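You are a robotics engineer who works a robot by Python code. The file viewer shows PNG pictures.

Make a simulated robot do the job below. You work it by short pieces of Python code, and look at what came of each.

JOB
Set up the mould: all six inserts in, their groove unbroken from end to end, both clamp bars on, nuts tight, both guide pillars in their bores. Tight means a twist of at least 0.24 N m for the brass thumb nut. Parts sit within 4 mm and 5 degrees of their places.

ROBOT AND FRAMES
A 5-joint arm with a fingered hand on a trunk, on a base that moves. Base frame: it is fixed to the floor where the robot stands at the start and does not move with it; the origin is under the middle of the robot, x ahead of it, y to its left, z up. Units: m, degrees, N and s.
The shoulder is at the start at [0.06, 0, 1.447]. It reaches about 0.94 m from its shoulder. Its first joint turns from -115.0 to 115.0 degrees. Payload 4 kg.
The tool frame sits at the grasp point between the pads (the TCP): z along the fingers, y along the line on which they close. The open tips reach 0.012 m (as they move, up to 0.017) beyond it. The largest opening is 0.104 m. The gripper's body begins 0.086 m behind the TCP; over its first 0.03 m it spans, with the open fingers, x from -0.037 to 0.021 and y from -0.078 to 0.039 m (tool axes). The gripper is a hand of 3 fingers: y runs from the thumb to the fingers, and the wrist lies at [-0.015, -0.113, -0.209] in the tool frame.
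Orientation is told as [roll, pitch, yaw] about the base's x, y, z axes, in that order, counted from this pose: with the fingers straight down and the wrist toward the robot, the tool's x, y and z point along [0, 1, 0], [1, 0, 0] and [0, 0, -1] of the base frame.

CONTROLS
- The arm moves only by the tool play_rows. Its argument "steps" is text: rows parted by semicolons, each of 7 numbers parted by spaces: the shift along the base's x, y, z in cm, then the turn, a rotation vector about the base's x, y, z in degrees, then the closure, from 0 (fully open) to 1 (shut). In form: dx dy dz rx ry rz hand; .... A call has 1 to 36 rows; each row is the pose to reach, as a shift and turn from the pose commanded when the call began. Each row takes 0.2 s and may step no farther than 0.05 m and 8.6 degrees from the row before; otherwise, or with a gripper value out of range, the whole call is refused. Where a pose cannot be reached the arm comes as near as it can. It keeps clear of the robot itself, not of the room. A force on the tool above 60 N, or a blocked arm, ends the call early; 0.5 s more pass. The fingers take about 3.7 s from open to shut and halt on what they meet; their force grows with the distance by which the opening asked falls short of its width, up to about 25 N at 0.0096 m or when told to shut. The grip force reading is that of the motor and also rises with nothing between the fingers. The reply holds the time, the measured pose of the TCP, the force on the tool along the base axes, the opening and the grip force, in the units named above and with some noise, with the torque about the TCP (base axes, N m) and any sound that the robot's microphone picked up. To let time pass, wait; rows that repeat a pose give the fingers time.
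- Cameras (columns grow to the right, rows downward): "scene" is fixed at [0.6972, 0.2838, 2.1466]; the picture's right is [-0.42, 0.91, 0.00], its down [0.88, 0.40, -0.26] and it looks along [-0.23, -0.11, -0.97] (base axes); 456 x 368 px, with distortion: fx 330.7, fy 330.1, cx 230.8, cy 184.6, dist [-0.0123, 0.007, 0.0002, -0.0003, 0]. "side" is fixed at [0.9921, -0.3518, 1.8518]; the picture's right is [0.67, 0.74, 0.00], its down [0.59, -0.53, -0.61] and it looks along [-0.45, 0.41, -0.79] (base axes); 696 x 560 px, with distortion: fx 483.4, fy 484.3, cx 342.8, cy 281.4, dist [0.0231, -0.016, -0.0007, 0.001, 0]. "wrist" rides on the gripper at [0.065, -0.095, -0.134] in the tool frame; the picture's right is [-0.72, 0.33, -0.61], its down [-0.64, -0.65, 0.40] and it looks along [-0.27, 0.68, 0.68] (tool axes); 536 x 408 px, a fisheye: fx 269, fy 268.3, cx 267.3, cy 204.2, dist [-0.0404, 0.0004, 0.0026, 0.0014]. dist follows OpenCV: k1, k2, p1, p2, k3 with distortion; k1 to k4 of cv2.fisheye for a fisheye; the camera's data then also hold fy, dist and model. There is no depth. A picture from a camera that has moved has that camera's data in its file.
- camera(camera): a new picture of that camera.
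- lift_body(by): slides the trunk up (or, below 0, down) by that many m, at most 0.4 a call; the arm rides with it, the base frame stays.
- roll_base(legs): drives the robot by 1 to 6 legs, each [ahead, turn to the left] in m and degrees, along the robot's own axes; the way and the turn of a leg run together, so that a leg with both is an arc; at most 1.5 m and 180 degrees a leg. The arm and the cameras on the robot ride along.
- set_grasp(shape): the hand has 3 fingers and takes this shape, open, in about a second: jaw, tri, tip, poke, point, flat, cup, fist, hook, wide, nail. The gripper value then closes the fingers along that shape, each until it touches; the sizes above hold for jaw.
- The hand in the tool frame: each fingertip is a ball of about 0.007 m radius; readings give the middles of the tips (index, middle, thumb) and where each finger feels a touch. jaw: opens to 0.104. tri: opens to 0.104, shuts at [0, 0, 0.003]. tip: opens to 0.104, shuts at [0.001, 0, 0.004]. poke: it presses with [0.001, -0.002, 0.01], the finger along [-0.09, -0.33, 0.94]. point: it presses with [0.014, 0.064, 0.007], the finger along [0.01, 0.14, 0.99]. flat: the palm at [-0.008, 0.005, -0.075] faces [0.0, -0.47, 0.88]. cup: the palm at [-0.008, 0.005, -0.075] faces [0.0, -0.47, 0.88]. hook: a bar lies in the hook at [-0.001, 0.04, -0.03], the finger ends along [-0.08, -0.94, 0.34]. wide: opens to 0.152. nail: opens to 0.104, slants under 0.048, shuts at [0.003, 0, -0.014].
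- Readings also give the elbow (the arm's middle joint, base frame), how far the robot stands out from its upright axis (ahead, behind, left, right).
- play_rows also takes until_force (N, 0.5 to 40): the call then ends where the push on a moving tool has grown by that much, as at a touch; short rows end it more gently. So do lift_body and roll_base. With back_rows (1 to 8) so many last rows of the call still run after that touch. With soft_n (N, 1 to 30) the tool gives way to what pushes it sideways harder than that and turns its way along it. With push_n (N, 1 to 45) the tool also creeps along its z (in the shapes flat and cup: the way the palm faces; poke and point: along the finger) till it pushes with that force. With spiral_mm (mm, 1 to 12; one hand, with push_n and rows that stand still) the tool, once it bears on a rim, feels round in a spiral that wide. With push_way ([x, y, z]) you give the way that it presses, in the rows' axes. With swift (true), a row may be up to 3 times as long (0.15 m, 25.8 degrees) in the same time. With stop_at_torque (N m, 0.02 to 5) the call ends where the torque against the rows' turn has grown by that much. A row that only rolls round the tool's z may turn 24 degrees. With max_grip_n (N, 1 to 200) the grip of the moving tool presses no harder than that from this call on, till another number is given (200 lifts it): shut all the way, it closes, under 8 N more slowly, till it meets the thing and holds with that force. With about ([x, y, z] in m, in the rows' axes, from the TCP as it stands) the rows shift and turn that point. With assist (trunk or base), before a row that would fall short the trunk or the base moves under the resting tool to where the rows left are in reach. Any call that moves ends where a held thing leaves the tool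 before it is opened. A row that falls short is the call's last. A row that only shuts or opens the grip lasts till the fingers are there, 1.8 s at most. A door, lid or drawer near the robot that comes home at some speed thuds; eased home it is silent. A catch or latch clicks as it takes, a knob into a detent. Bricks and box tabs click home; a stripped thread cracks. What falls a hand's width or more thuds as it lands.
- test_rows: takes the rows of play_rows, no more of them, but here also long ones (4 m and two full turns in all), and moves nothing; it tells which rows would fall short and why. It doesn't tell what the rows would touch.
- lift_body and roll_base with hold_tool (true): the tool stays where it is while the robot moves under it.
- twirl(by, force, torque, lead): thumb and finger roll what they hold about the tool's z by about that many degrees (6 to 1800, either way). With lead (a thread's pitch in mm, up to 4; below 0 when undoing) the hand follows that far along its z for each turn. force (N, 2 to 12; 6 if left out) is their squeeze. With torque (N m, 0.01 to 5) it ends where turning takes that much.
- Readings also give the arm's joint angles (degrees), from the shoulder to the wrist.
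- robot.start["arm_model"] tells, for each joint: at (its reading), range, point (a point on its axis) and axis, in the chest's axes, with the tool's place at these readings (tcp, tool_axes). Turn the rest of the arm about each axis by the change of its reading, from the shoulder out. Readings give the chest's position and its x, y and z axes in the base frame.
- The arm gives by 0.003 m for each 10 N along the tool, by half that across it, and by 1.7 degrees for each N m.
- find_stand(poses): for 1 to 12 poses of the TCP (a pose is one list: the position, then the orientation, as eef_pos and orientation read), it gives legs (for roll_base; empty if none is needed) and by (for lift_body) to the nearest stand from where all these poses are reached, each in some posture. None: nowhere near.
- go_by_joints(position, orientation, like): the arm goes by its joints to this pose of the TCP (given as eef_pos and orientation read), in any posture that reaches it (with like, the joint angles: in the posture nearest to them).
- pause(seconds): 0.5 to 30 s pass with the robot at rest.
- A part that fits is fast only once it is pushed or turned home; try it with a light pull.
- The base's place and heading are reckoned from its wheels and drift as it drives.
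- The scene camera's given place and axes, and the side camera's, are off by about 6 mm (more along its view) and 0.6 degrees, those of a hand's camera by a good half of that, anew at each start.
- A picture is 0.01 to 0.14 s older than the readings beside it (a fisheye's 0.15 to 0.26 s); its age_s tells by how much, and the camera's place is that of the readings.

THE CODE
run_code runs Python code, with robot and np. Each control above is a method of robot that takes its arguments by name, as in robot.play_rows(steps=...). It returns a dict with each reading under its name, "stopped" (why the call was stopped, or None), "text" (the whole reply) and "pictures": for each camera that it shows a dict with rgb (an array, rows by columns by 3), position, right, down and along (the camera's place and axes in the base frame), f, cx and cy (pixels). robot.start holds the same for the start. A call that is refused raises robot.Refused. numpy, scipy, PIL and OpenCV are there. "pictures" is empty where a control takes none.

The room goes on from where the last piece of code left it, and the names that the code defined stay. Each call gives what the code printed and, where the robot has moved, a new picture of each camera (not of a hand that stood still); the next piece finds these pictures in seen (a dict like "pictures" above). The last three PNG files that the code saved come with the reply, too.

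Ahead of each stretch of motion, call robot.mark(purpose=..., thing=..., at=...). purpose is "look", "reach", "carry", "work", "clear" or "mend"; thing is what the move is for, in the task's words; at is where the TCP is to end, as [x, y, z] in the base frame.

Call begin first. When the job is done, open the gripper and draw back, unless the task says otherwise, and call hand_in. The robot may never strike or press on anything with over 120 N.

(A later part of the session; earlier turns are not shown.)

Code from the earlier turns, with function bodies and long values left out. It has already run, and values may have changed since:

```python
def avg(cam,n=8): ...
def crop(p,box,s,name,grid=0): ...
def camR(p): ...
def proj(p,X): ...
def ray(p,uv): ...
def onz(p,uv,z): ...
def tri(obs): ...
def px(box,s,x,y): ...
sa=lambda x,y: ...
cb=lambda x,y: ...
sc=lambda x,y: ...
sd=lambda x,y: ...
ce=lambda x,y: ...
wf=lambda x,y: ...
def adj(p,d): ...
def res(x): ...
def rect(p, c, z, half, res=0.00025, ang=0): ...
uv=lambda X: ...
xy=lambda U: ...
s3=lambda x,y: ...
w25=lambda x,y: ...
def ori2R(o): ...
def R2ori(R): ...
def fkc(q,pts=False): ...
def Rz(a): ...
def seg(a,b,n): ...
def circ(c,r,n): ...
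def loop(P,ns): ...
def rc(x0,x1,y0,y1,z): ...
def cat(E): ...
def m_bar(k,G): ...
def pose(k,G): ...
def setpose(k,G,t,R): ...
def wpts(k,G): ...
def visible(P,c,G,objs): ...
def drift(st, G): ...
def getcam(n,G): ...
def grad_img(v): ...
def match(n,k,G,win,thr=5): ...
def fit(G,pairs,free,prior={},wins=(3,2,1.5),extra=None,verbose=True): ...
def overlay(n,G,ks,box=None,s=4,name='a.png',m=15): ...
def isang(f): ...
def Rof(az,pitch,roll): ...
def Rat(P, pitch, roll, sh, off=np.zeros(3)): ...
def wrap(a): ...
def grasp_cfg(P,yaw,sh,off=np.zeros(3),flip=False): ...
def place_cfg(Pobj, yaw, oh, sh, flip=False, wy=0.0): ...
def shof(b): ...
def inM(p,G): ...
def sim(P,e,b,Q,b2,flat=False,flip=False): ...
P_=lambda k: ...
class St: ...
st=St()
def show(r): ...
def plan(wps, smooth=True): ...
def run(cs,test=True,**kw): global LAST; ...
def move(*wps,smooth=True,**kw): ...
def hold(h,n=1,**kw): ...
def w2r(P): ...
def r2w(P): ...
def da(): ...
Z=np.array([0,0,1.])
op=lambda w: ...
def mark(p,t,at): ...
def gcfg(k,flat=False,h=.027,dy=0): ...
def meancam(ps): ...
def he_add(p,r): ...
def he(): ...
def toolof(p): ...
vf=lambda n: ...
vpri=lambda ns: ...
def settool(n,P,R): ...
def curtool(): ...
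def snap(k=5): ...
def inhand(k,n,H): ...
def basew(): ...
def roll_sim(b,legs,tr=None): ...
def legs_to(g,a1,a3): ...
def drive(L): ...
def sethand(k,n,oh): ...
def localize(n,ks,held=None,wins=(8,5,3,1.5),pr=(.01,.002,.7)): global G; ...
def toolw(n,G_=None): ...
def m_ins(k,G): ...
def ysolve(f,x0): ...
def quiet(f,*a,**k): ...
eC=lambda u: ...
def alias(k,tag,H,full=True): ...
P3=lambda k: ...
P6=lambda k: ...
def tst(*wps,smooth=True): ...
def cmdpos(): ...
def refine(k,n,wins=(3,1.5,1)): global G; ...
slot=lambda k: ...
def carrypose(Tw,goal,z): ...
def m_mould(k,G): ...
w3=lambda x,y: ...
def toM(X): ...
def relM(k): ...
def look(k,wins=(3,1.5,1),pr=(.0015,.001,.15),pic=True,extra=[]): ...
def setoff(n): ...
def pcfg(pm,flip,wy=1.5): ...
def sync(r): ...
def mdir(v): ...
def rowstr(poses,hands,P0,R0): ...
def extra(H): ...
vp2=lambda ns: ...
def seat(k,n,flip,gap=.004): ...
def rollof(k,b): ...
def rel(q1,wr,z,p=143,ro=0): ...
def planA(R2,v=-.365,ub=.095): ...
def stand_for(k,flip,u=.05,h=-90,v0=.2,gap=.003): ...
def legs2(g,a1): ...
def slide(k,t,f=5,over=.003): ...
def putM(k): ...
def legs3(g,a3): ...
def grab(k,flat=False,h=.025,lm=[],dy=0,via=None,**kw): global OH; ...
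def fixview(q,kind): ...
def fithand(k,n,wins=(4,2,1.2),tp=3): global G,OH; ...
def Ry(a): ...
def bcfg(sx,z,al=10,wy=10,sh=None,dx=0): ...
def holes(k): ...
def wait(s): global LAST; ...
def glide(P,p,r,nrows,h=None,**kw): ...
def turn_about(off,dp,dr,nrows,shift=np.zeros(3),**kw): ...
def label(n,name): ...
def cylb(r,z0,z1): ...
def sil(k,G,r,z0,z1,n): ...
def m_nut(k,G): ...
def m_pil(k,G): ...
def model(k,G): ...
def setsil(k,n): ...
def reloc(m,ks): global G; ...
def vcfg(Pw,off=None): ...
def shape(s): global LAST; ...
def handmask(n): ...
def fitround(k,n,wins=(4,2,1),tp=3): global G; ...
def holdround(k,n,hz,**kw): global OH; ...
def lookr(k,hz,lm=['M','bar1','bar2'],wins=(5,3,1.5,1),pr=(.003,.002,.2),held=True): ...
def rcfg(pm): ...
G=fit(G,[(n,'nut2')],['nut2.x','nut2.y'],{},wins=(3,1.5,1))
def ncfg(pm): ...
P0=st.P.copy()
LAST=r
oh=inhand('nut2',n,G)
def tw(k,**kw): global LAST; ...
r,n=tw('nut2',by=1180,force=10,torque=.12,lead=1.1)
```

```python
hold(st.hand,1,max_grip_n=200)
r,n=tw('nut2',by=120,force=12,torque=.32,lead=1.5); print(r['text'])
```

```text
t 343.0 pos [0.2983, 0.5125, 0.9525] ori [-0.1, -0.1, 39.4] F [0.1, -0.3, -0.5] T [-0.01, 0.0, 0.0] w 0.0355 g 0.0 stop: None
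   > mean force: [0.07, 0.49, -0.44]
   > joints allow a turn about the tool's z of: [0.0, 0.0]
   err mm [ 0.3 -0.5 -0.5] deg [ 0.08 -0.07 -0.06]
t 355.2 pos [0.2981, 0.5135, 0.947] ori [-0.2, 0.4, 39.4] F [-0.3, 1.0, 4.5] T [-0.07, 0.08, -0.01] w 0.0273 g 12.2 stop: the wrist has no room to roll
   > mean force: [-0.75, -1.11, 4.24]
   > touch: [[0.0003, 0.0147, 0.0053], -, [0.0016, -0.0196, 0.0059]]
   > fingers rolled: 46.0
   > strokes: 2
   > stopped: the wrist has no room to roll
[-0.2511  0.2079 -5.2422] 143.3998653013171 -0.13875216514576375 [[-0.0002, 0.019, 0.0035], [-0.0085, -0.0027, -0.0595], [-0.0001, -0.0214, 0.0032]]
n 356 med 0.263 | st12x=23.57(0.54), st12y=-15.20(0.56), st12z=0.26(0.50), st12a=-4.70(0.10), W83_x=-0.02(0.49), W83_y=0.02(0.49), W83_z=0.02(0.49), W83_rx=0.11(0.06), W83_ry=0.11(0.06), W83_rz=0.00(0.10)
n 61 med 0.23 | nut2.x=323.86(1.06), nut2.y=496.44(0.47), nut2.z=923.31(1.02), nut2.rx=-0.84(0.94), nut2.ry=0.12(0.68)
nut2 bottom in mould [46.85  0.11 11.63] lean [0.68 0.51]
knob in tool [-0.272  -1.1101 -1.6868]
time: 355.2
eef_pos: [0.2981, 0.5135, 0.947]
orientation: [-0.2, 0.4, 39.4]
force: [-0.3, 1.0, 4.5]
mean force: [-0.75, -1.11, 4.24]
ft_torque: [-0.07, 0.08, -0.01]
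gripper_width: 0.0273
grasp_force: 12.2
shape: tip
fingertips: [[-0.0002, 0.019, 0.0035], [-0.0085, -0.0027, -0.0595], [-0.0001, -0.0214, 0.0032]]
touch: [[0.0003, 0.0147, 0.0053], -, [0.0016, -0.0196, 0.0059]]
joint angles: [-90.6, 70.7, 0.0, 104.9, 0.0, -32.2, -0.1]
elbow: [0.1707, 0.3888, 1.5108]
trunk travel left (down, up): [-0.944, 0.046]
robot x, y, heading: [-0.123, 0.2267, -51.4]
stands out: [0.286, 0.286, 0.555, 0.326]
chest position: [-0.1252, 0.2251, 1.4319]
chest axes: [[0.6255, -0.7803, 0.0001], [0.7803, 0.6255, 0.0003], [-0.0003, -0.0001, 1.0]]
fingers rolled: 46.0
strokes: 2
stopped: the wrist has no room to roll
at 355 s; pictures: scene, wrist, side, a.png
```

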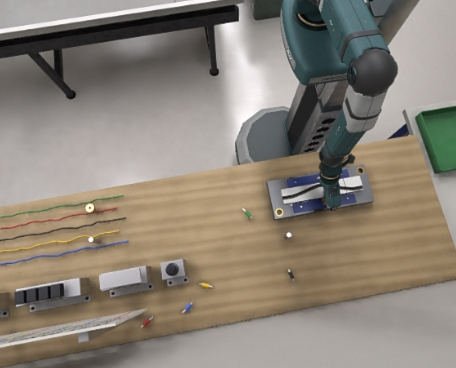

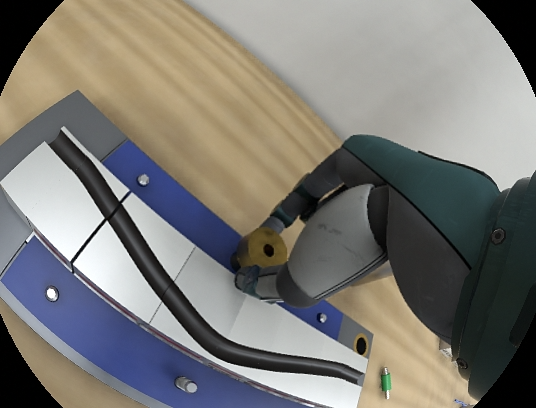

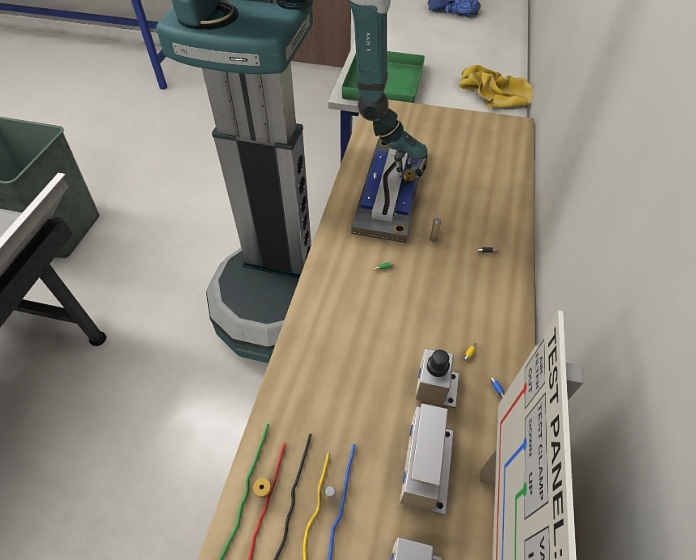

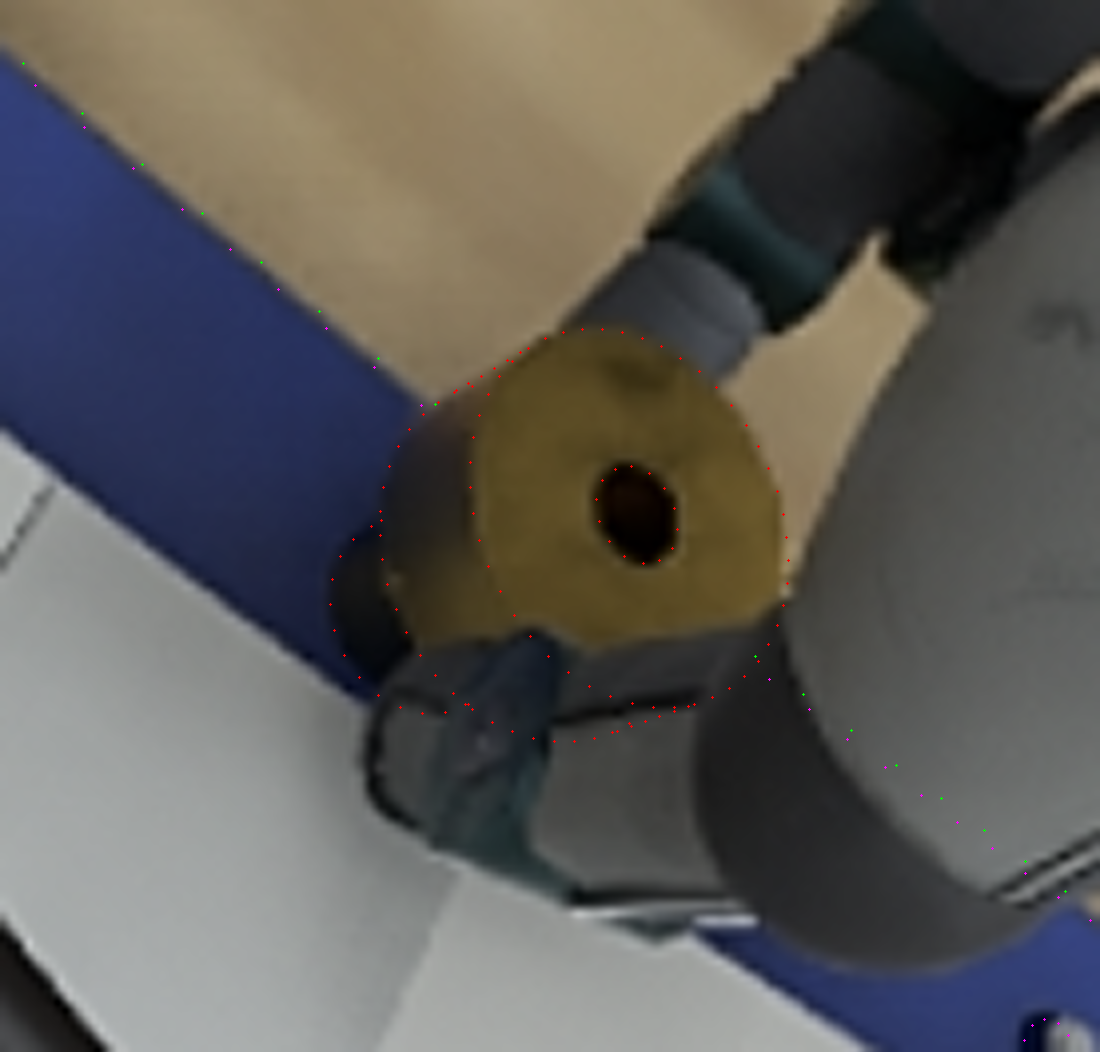

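```python
from scipy.optimize import brentq
PC=np.array([0,-.001,.0035])
def pcfg(C,roll):
    p=brentq(lambda p:Rat(C,p,roll,st.sh,PC)[0][2,1],125,165); R,az=Rat(C,p,roll,st.sh,PC); return C-R@PC,p,roll,R
C=st.P+st.R@PC+.0038*Z
for ro in(-24,-16,-8,0,8,16,24):
    T,p,_,R=pcfg(C,ro); print(ro,((T-st.P)*1e3).round(1),round(p,1),'yaw of pinch',np.degrees(np.arctan2(R[1,1],R[0,1])).round(1),'tilt',np.degrees(np.arccos(-R[2,2])).round(1),tst((T,p,ro,None,.02)))
print(st.hand,op(.037))
```

```text
-24 [-1.1  0.7  3.7] 140.5 yaw of pinch 60.2 tilt 15.0 every row is in reach /6
-16 [-0.7  0.5  3.8] 141.9 yaw of pinch 53.3 tilt 9.8 every row is in reach /5
-8 [-0.3  0.3  3.8] 142.7 yaw of pinch 46.3 tilt 4.8 every row is in reach /4
0 [-0.  -0.   3.8] 143.0 yaw of pinch 39.3 tilt 0.0 every row is in reach /3
8 [ 0.2 -0.4  3.8] 142.7 yaw of pinch 32.4 tilt 4.8 every row is in reach /4
16 [ 0.4 -0.8  3.8] 141.9 yaw of pinch 25.5 tilt 9.8 every row is in reach /5
24 [ 0.5 -1.2  3.7] 140.5 yaw of pinch 18.8 tilt 15.0 every row is in reach /6
0.7375 0.6442307692307692
at 355 s; pictures: scene, wrist, side
```

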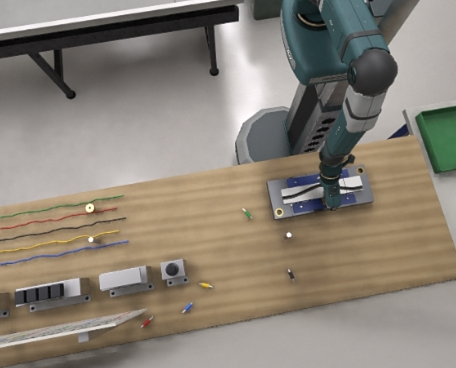

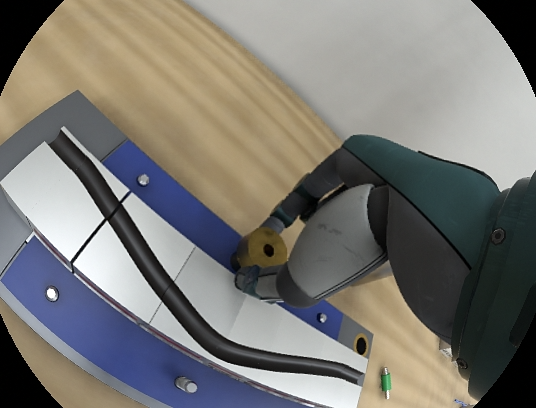

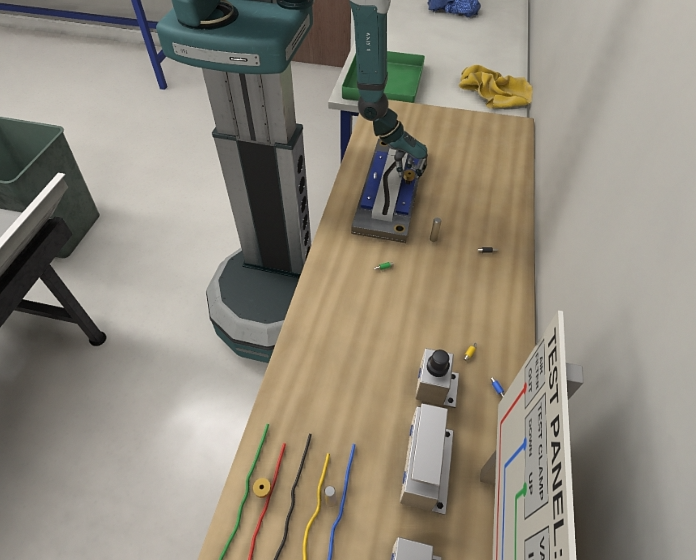

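```python
T,p,ro,R=pcfg(C,-16); mark('work','thumb nut',T)
hold(op(.039),1,max_grip_n=200)
r=move((T,p,ro,None,.02)); print(r['fingertips'])
def knob(k):
    n,pm,a=lookr(k,.0258,held=False); oh=inhand(k,n,G); kc=oh[0]+oh[1]@[0,0,.0258]; print('knob in tool',kc*1e3); return n,kc
n,kc=knob('nut2')
```

```text
t 356.6 pos [0.2983, 0.5138, 0.9471] ori [-0.2, 0.3, 39.4] F [-0.1, 0.0, 0.2] T [0.03, 0.01, -0.02] w 0.0375 g 0.0 stop: None
   > mean force: [-0.1, -0.4, 0.94]
   > touch: [-, -, [0.0031, -0.0308, 0.0119]]
   > joints allow a turn about the tool's z of: [0.0, 0.0]
   err mm [ 0.6  0.6 -0.6] deg [-0.03 -0.15 -0.04]
t 358.1 pos [0.2983, 0.5142, 0.951] ori [-9.7, -0.1, 53.0] F [0.3, -0.1, -0.2] T [0.01, 0.01, 0.02] w 0.0404 g 0.1 stop: None
   > joints allow a turn about the tool's z of: [0.0, 0.0]
   err mm [ 1.3  0.4 -0.5] deg [ 0.13  0.01 -0.29]
[[-0.0003, 0.0265, 0.0035], [-0.0088, -0.0039, -0.0475], [-0.0009, -0.0276, 0.0027]]
n 354 med 0.169 | st12x=24.12(0.53), st12y=-15.97(0.56), st12z=0.34(0.51), st12a=-4.71(0.11), W84_x=0.02(0.49), W84_y=-0.02(0.49), W84_z=0.02(0.49), W84_rx=0.12(0.05), W84_ry=0.07(0.06), W84_rz=-0.00(0.10)
n 88 med 0.181 | nut2.x=323.38(0.74), nut2.y=496.28(0.28), nut2.z=923.45(0.63), nut2.rx=-0.91(0.55), nut2.ry=0.68(0.52)
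nut2 bottom in mould [46.37  0.25 11.77] lean [1.13 0.15]
knob in tool [ 0.9316 -1.5933  2.09  ]
at 358 s; pictures: scene, wrist, side, a.png
```

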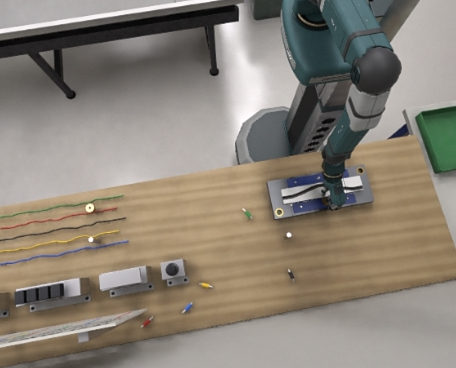

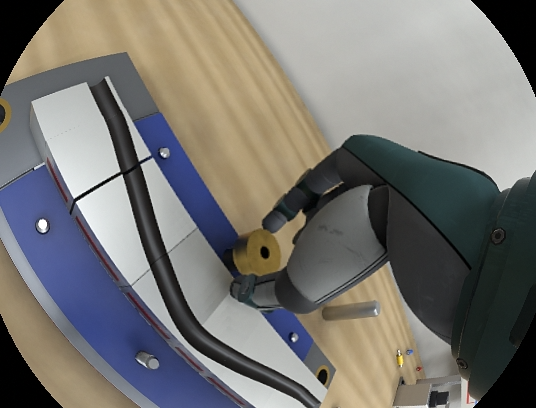

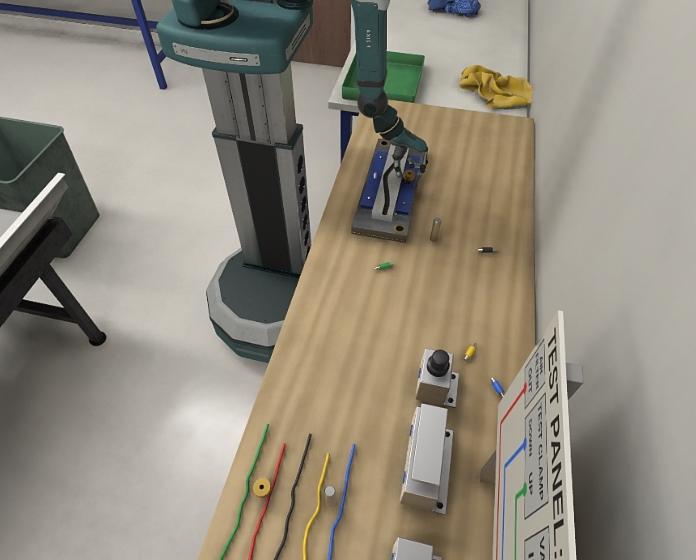

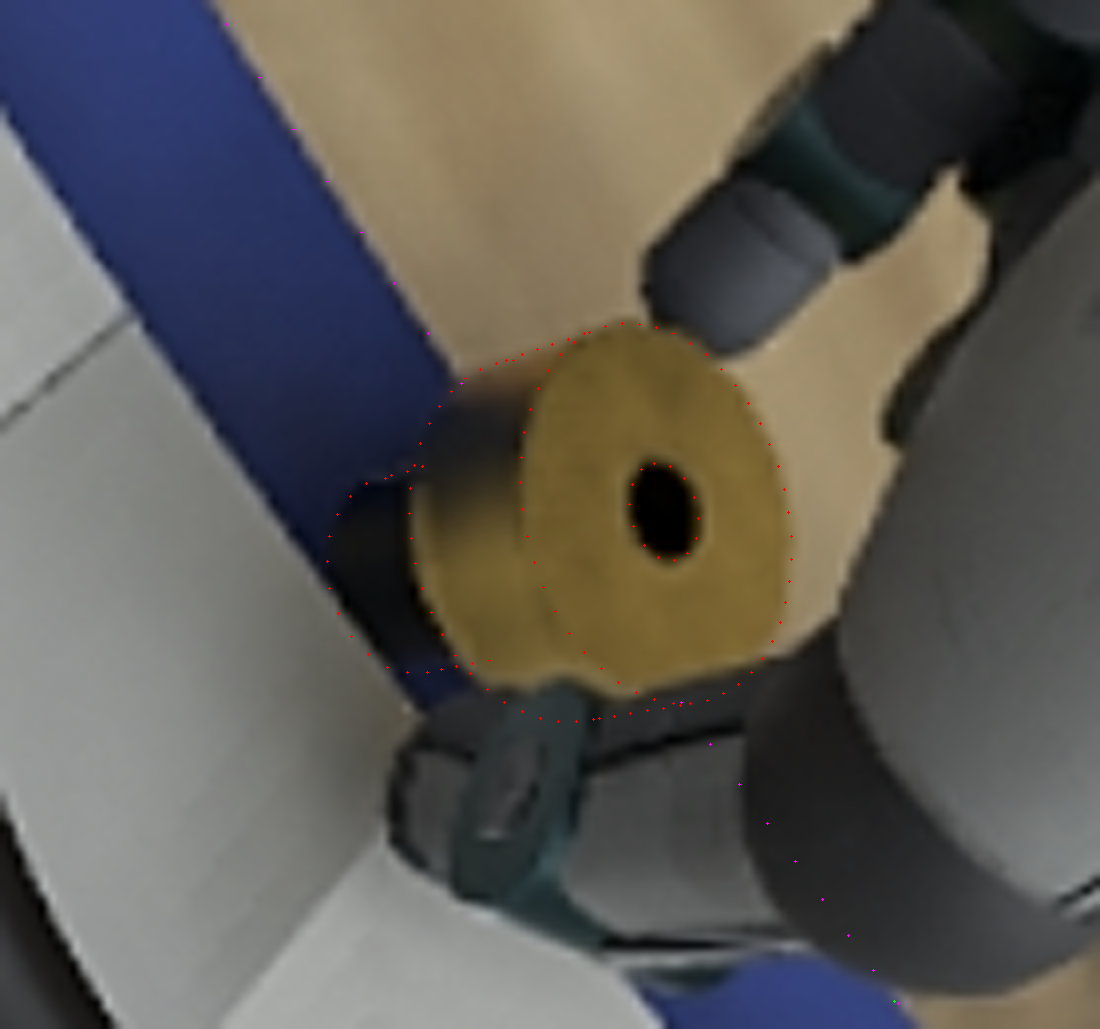

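```python
r=hold(1,2); print(r['fingertips'])
def stroke(C,r1,step=1.5,**kw):
    m=max(1,int(round(abs(r1-st.roll)/step))); ros=np.linspace(st.roll,r1,m+1)[1:]
    cs=np.array([np.r_[pcfg(C,x)[0],pcfg(C,x)[1],x,st.hand] for x in ros]); r=run(cs,**kw); print('roll',round(st.roll,1),r['fingertips']); return r
if r['gripper_width']>.02:
    r=stroke(C,18,stop_at_torque=.27)
    n,kc=knob('nut2')
```

```text
t 359.8 pos [0.2983, 0.5139, 0.9506] ori [-9.7, 0.0, 53.0] F [-1.6, -1.9, 0.0] T [-0.02, 0.04, -0.01] w 0.0241 g 24.8 stop: None
   > mean force: [-0.26, -0.27, -0.06]
   > touch: [[-0.0007, 0.0153, 0.0034], -, [-0.0005, -0.0159, 0.0034]]
   > joints allow a turn about the tool's z of: [0.0, 0.0]
   err mm [ 1.3  0.1 -0.9] deg [ 0.05  0.07 -0.29]
[[-0.0014, 0.0194, 0.0032], [-0.0089, -0.0047, -0.054], [0.0006, -0.0208, 0.0029]]
t 364.8 pos [0.3023, 0.5201, 0.9506] ori [4.9, -0.3, 32.7] F [10.3, 8.2, -4.7] T [-0.03, 0.02, -0.02] w 0.0189 g 25.1 stop: stopped in row 17: the torque grew by the amount asked; the commanded pose is now the measured one
   > touch: [[0.0019, 0.0082, 0.0007], -, -]
   > joints allow a turn about the tool's z of: [0.0, 0.0]
   > stopped in row 17: the torque grew by the amount asked; the commanded pose is now the measured one
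   cmd-meas [-4.8 -6.4  1.7]
roll 8.0 [[0.0016, 0.0108, 0.002], [-0.0088, -0.0026, -0.0571], [0.0113, 0.0087, -0.0089]]
n 271 med 0.252 | st12x=25.28(0.55), st12y=-14.33(0.58), st12z=-0.66(0.52), st12a=-4.26(0.11), W85_x=0.03(0.49), W85_y=0.05(0.49), W85_z=-0.04(0.49), W85_rx=0.14(0.07), W85_ry=0.06(0.08), W85_rz=0.17(0.10)
n 56 med 0.182 | nut2.x=324.05(0.77), nut2.y=495.22(0.40), nut2.z=921.16(1.25), nut2.rx=-0.87(0.82), nut2.ry=0.26(1.08)
nut2 bottom in mould [46.3  -1.    9.47] lean [0.8  0.42]
knob in tool [-4.2875 -7.0507  3.2472]
at 365 s; pictures: scene, wrist, side, a.png
```

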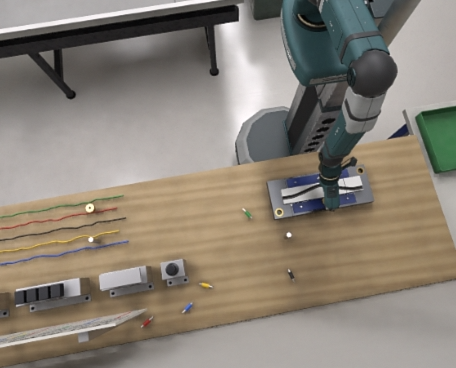

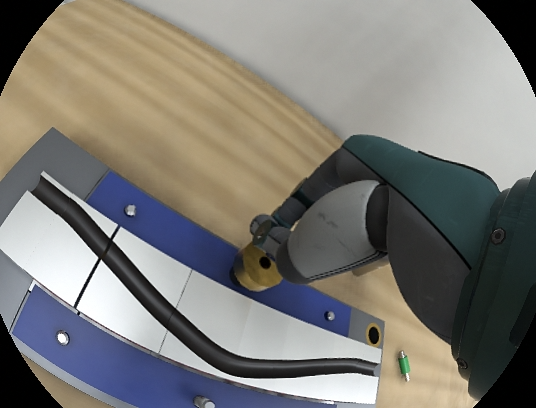

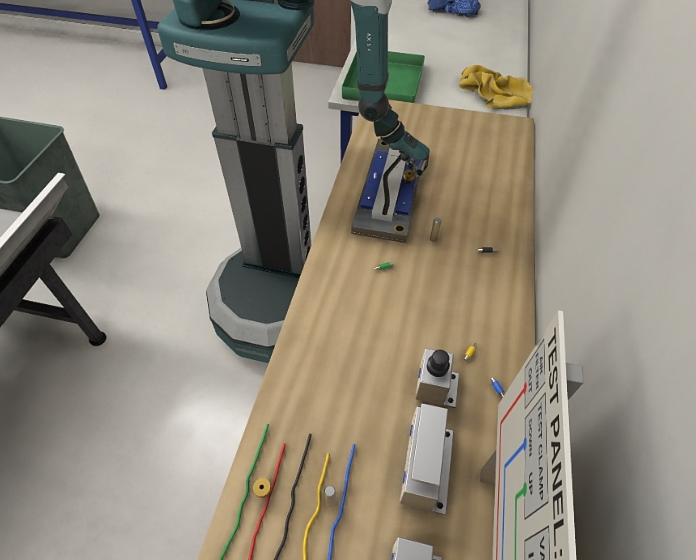

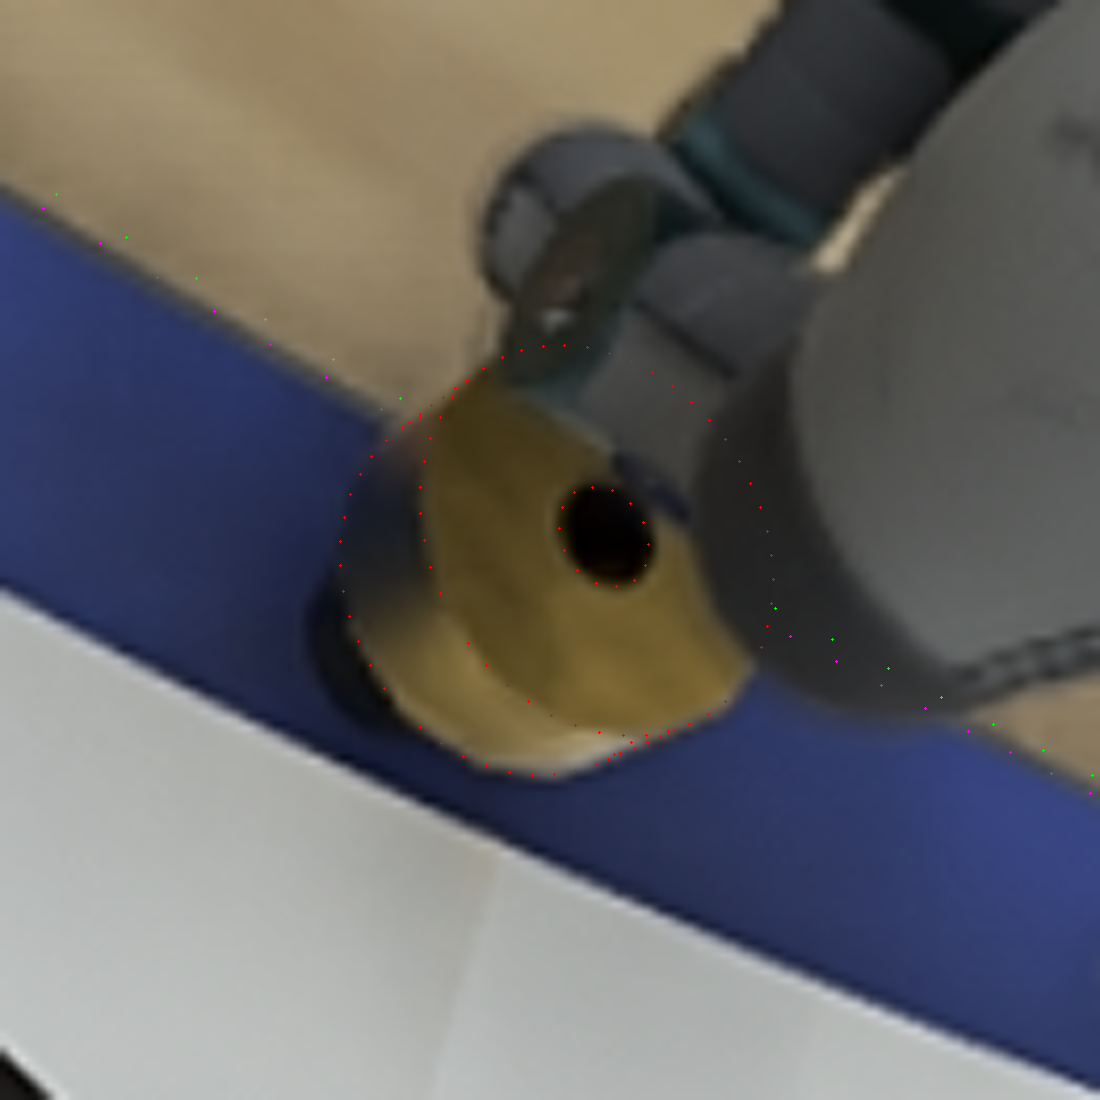

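```python
mark('mend','thumb nut',st.P+.016*Z)
h=op(.040); a=np.r_[st.P,st.pitch,st.roll,h]
cs=np.array([a+np.r_[0,0,dz,0,0,0] for dz in(.001,.005,.010,.014,.016,.016,.016)])
r=run(cs,test=False); print(r['fingertips']); sync(r)
n,kc=knob('nut2')
```

```text
t 366.9 pos [0.2979, 0.513, 0.9671] ori [4.8, -0.1, 32.5] F [0.2, 0.4, -0.4] T [0.0, 0.03, 0.01] w 0.0434 g 0.0 stop: None
   > mean force: [-0.12, 0.48, 0.03]
   > joints allow a turn about the tool's z of: [0.0, 0.0]
   err mm [ 0.4 -0.7 -1.2] deg [-0.21  0.18  0.01]
[[0.0, 0.0275, 0.004], [-0.0084, -0.0038, -0.0472], [-0.0005, -0.0281, 0.0028]]
n 380 med 0.237 | st12x=25.10(0.55), st12y=-14.08(0.57), st12z=-0.34(0.50), st12a=-4.63(0.10), W86_x=-0.00(0.49), W86_y=0.01(0.49), W86_z=-0.02(0.49), W86_rx=0.01(0.06), W86_ry=0.11(0.07), W86_rz=-0.13(0.10)
n 76 med 0.237 | nut2.x=324.19(0.72), nut2.y=496.69(0.51), nut2.z=923.31(0.90), nut2.rx=-0.46(1.01), nut2.ry=-0.05(0.62)
nut2 bottom in mould [47.26  0.12 11.62] lean [0.29 0.36]
knob in tool [-2.2858 -1.8127 17.6525]
at 367 s; pictures: scene, wrist, side, a.png
```

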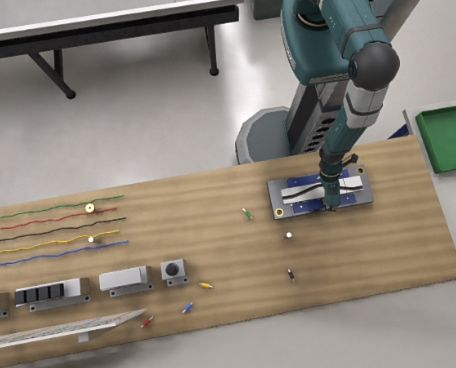

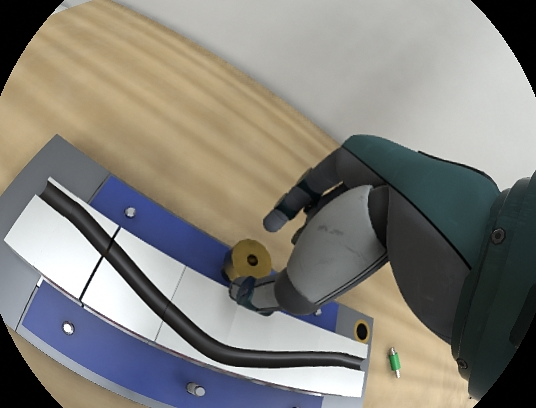

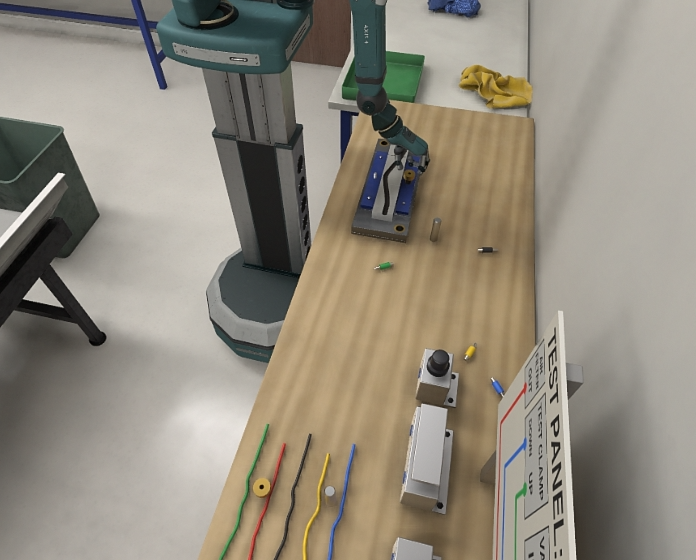

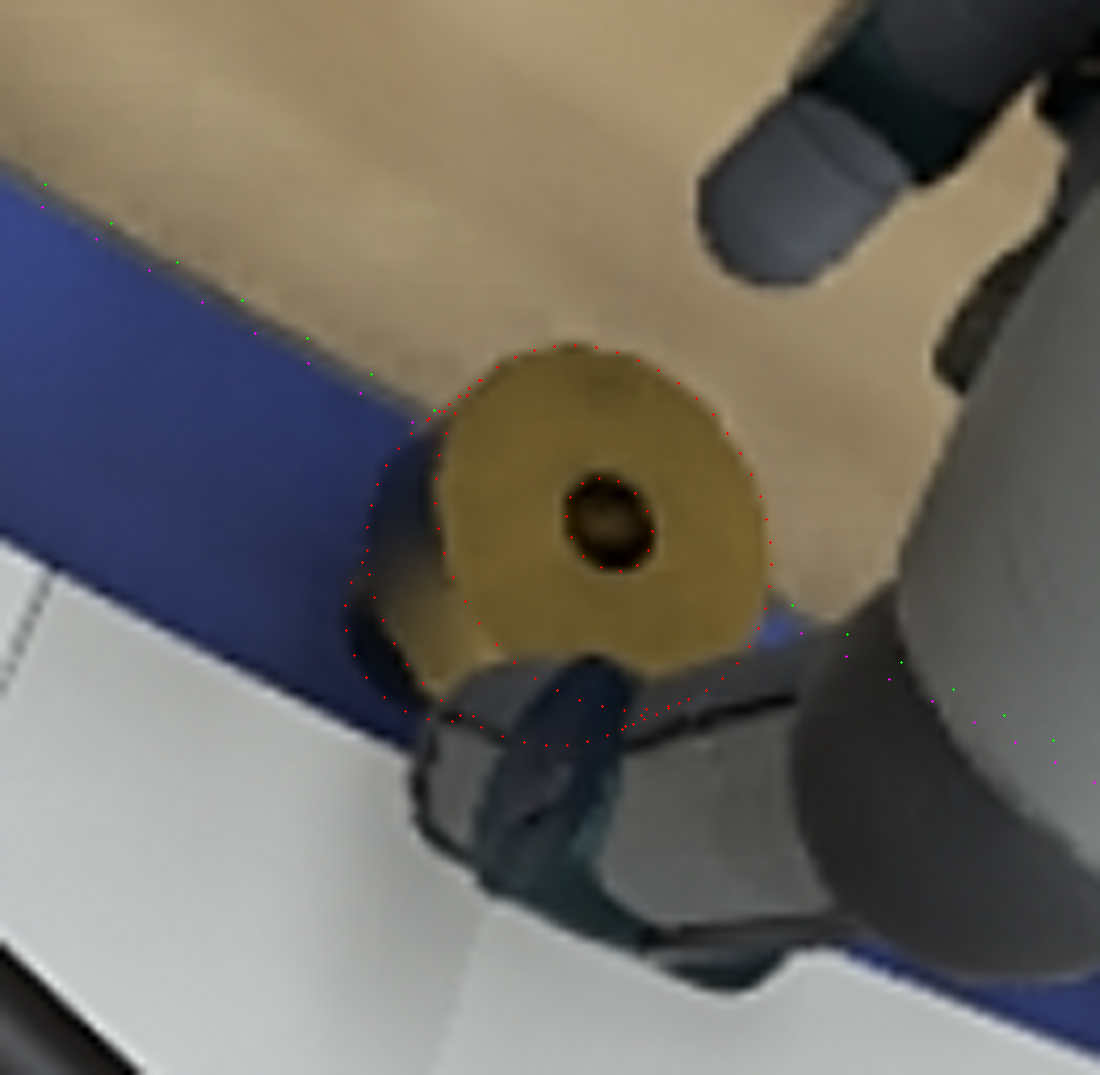

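```python
C2=C-.001*Z; T,p,ro,R=pcfg(C2,-14); mark('work','thumb nut',T)
r=move((T,p,ro,op(.039),.03)); n,kc=knob('nut2')
assert np.abs(kc[:2]-[.0005,-.001]).max()<.0022
r=hold(1,2,max_grip_n=18); print(r['fingertips'])
for i in range(2):
    r=stroke(C2,st.roll+4,step=2)
    if r['stopped'] or abs(r['ft_torque'][2])>.29 or abs(r['fingertips'][2][0])>.004: break
```

```text
t 368.4 pos [0.2972, 0.515, 0.9509] ori [-8.5, 0.0, 51.4] F [-0.7, -0.6, 0.2] T [-0.01, 0.0, -0.02] w 0.0404 g 0.0 stop: None
   > joints allow a turn about the tool's z of: [0.0, 0.0]
   err mm [0.1 1.3 0.4] deg [ 0.02  0.03 -0.21]
n 338 med 0.226 | st12x=24.76(0.53), st12y=-15.63(0.56), st12z=1.21(0.50), st12a=-5.38(0.11), W87_x=-0.01(0.49), W87_y=-0.04(0.49), W87_z=0.08(0.49), W87_rx=0.50(0.05), W87_ry=0.44(0.06), W87_rz=-0.27(0.10)
n 79 med 0.17 | nut2.x=323.23(0.69), nut2.y=496.63(0.32), nut2.z=923.71(0.63), nut2.rx=-0.66(0.63), nut2.ry=0.21(0.50)
nut2 bottom in mould [46.44  0.63 12.03] lean [0.62 0.31]
knob in tool [ 0.5274 -2.2315  1.535 ]
t 370.3 pos [0.2974, 0.5151, 0.951] ori [-8.4, -0.1, 51.5] F [-0.1, 0.3, -0.1] T [0.01, 0.03, -0.02] w 0.0258 g 17.9 stop: None
   > mean force: [-0.01, -0.01, -0.04]
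   > touch: [[0.0, 0.0141, 0.0036], -, [0.0006, -0.0172, 0.0032]]
   > joints allow a turn about the tool's z of: [0.0, 0.0]
   err mm [0.3 1.4 0.5] deg [ 0.16  0.04 -0.11]
[[0.0002, 0.018, 0.0041], [-0.0075, -0.0042, -0.0548], [-0.0003, -0.022, 0.0029]]
t 371.1 pos [0.2975, 0.5151, 0.9508] ori [-6.2, 0.0, 48.2] F [-0.5, 1.3, 1.4] T [0.03, 0.0, 0.07] w 0.0258 g 17.8 stop: None
   > touch: [[-0.0005, 0.0142, 0.0043], -, [-0.001, -0.0162, 0.0026]]
   > joints allow a turn about the tool's z of: [0.0, 0.0]
   err mm [0.2 1.5 0.3] deg [-0.1  -0.11  0.08]
roll -10.0 [[0.0002, 0.018, 0.0041], [-0.0081, -0.0028, -0.0581], [-0.0009, -0.0217, 0.0036]]
t 371.7 pos [0.2972, 0.5155, 0.9504] ori [-3.7, -0.1, 44.8] F [-1.5, 1.3, 2.3] T [-0.01, 0.0, 0.04] w 0.0252 g 17.9 stop: None
   > touch: [[-0.0008, 0.0149, 0.0035], -, [-0.0021, -0.0178, 0.0032]]
   > joints allow a turn about the tool's z of: [0.0, 0.0]
   err mm [-0.3  2.  -0.1] deg [ 0.01 -0.13  0.18]
roll -6.0 [[0.0002, 0.018, 0.0041], [-0.0081, -0.0028, -0.0581], [-0.0016, -0.0215, 0.0032]]
at 372 s; pictures: scene, wrist, side, a.png
```

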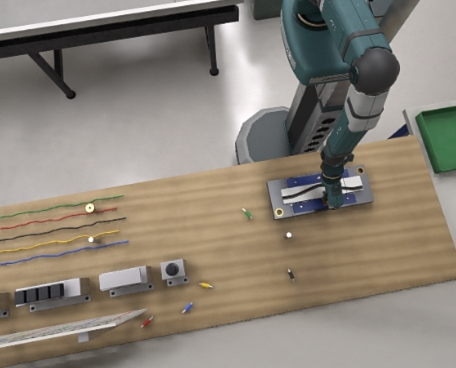

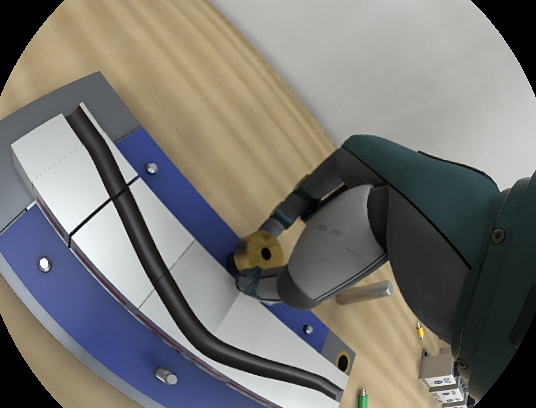

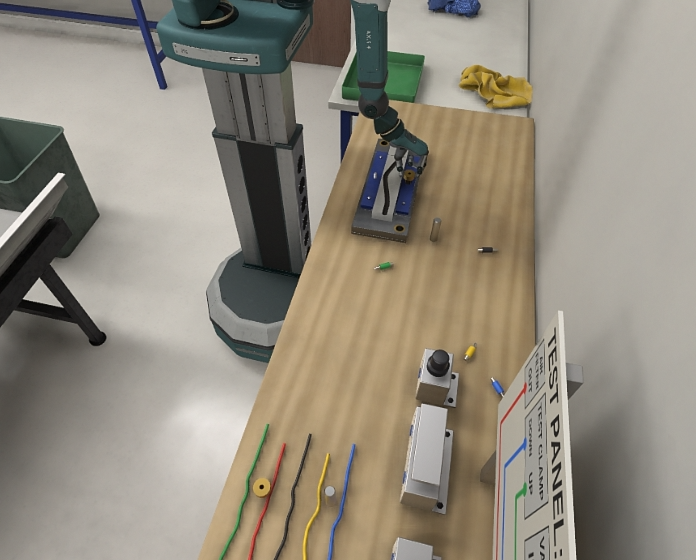

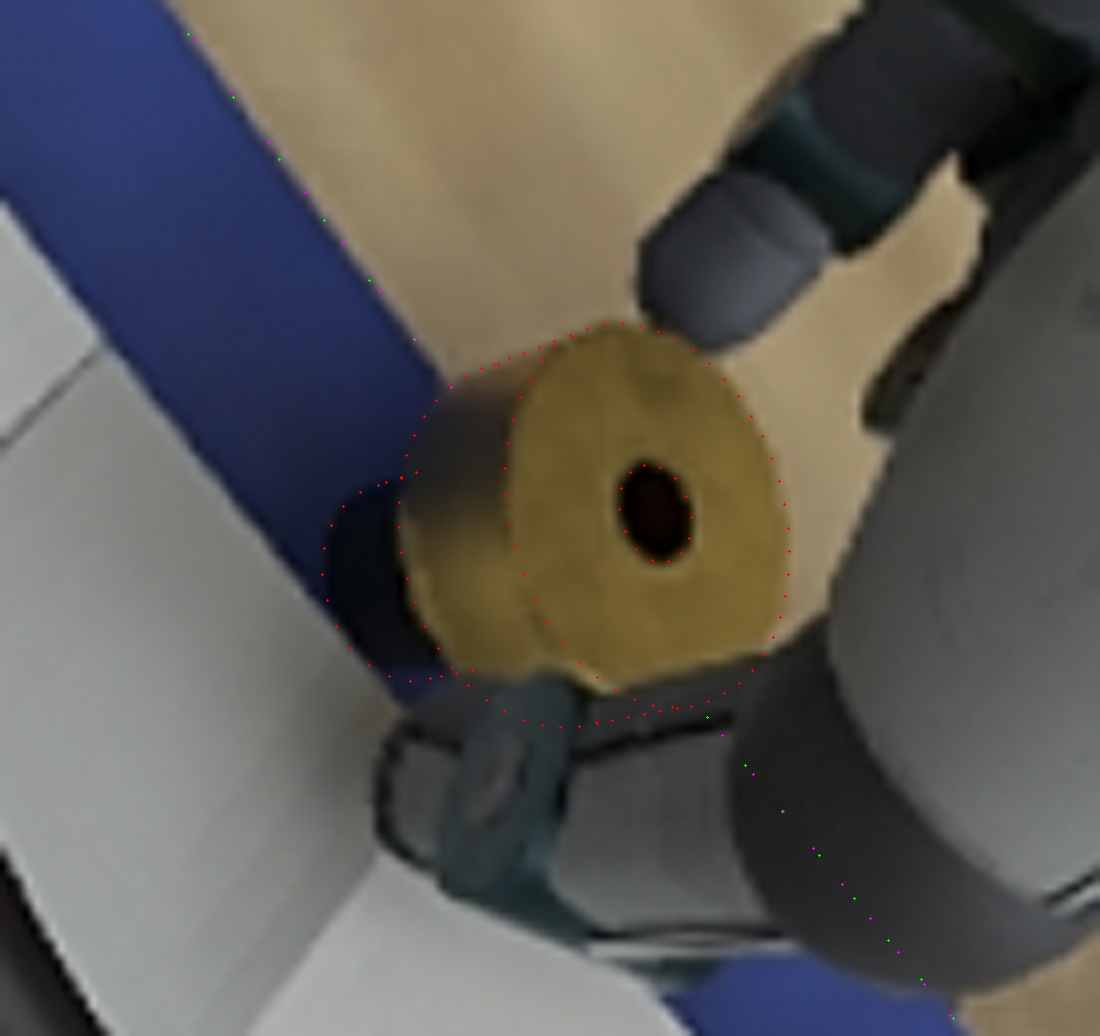

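```python
for i in range(5):
    r=stroke(C2,st.roll+4,step=2)
    f=r['fingertips']
    if r['stopped'] or abs(r['ft_torque'][2])>.29 or abs(f[2][0])>.004 or abs(f[2][2]-.003)>.002: break
n,kc=knob('nut2')
```

```text
t 372.3 pos [0.2973, 0.5154, 0.9507] ori [-1.4, 0.0, 41.3] F [-0.3, 2.3, 1.7] T [0.02, -0.03, 0.11] w 0.025 g 18.1 stop: None
   > touch: [[0.0007, 0.0149, 0.004], -, [-0.0025, -0.0168, 0.0019]]
   > joints allow a turn about the tool's z of: [0.0, 0.0]
   err mm [-0.3  2.1  0.2] deg [-0.15 -0.13  0.18]
roll -2.0 [[0.0008, 0.0176, 0.0039], [-0.0081, -0.0028, -0.0581], [-0.0032, -0.0221, 0.0019]]
t 372.9 pos [0.2976, 0.515, 0.9496] ori [1.1, -0.1, 37.9] F [1.6, 1.8, 0.3] T [0.03, -0.07, 0.22] w 0.0248 g 17.8 stop: None
   > touch: [[0.0, 0.0141, 0.0043], -, [-0.0027, -0.0173, 0.0019]]
   > joints allow a turn about the tool's z of: [0.0, 0.0]
   err mm [-0.2  1.9 -0.9] deg [-0.02 -0.14  0.27]
roll 2.0 [[0.0006, 0.0181, 0.0036], [-0.0081, -0.0028, -0.0581], [-0.0042, -0.0229, 0.0018]]
n 240 med 0.398 | st12x=24.64(0.57), st12y=-17.90(0.59), st12z=0.39(0.52), st12a=-4.80(0.11), W88_x=-0.00(0.49), W88_y=-0.06(0.49), W88_z=0.02(0.49), W88_rx=-0.19(0.08), W88_ry=-0.05(0.09), W88_rz=0.20(0.10)
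n 43 med 0.311 | nut2.x=324.49(1.33), nut2.y=494.09(1.12), nut2.z=923.80(1.30), nut2.rx=0.97(1.81), nut2.ry=0.99(0.88)
nut2 bottom in mould [46.   -2.17 12.12] lean [ 0.   -1.38]
knob in tool [-0.7544 -1.9736  0.9779]
at 373 s; pictures: scene, wrist, side, a.png
```

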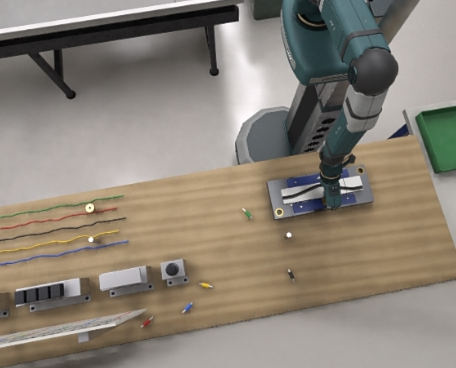

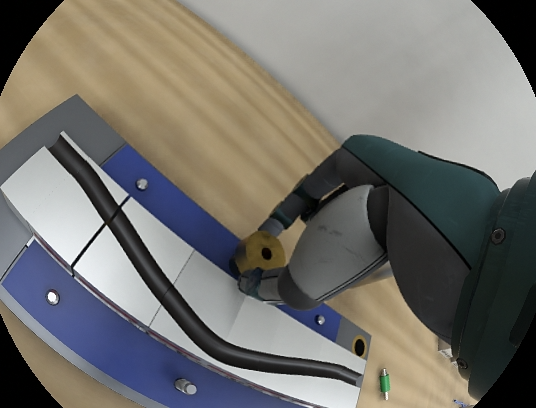

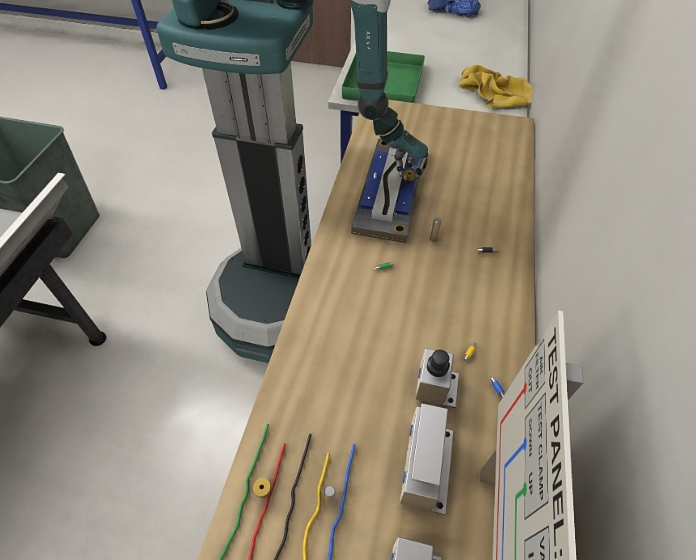

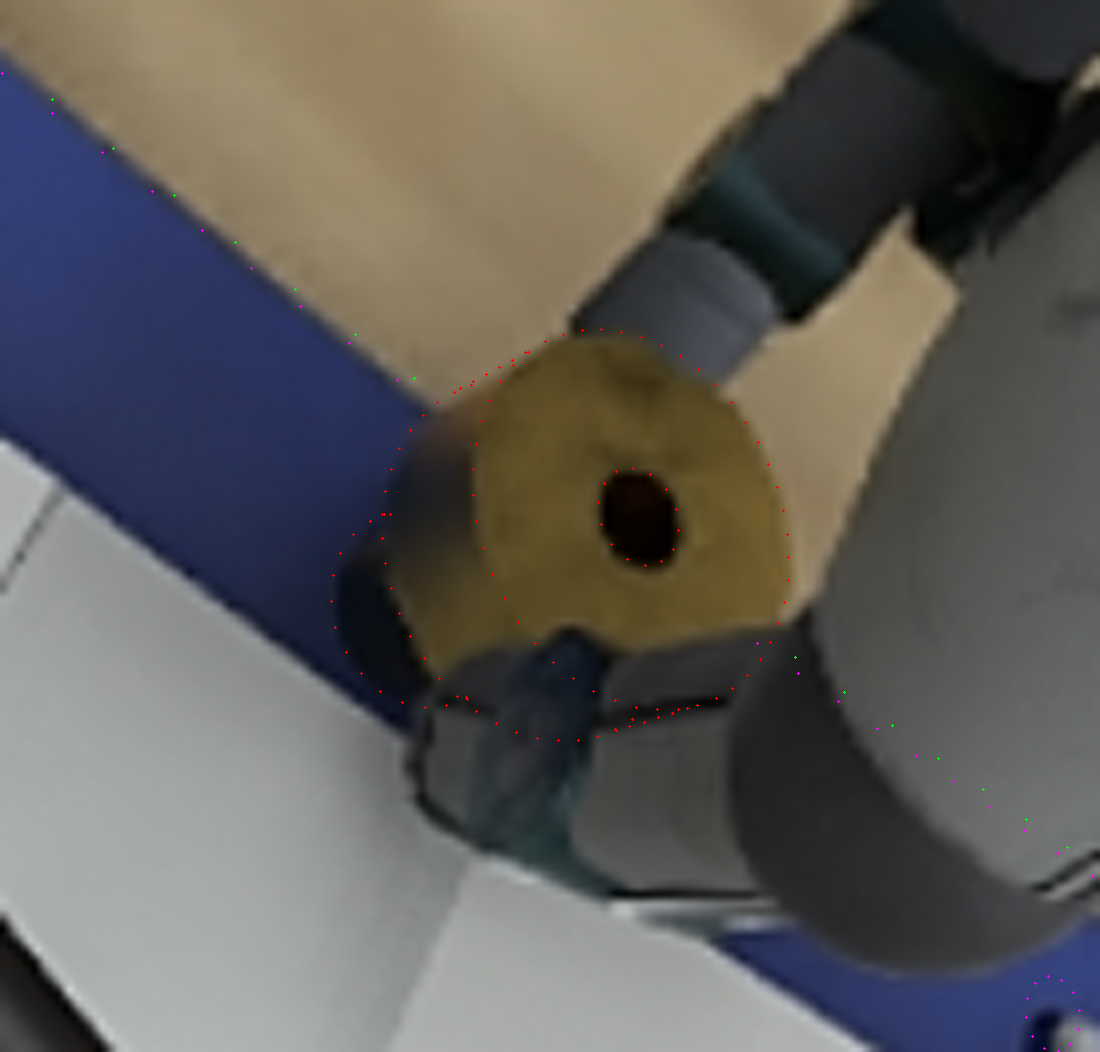

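```python
for i in range(4):
    C2=C2-.0002*Z
    r=stroke(C2,st.roll+2,step=1)
    f=r['fingertips']
    if r['stopped'] or abs(r['ft_torque'][2])>=.31 or abs(f[2][0])>.007 or abs(f[2][2]-.003)>.003: break
```

```text
t 373.8 pos [0.2977, 0.515, 0.9495] ori [2.3, 0.1, 36.2] F [0.7, 0.7, 0.6] T [0.04, -0.06, 0.24] w 0.0247 g 17.8 stop: None
   > touch: [[0.0006, 0.0141, 0.0033], -, [-0.0033, -0.0175, 0.0021]]
   > joints allow a turn about the tool's z of: [0.0, 0.0]
   err mm [-0.1  1.9 -0.8] deg [-0.15  0.02  0.32]
roll 4.0 [[0.0015, 0.019, 0.0037], [-0.0081, -0.0028, -0.0581], [-0.0042, -0.0229, 0.0018]]
t 375.2 pos [0.2982, 0.514, 0.9499] ori [3.3, -0.2, 34.5] F [0.5, 0.8, 3.0] T [-0.02, -0.04, 0.37] w 0.0243 g 18.3 stop: None
   > touch: [[0.0, 0.0139, 0.0038], -, [0.0005, -0.0169, 0.003]]
   > joints allow a turn about the tool's z of: [0.0, 0.0]
   err mm [ 0.3  1.  -0.2] deg [-0.15 -0.35  0.36]
roll 6.0 [[0.0015, 0.019, 0.0037], [-0.0081, -0.0028, -0.0581], [-0.0023, -0.0224, 0.0028]]
at 375 s; pictures: scene, wrist, side
```

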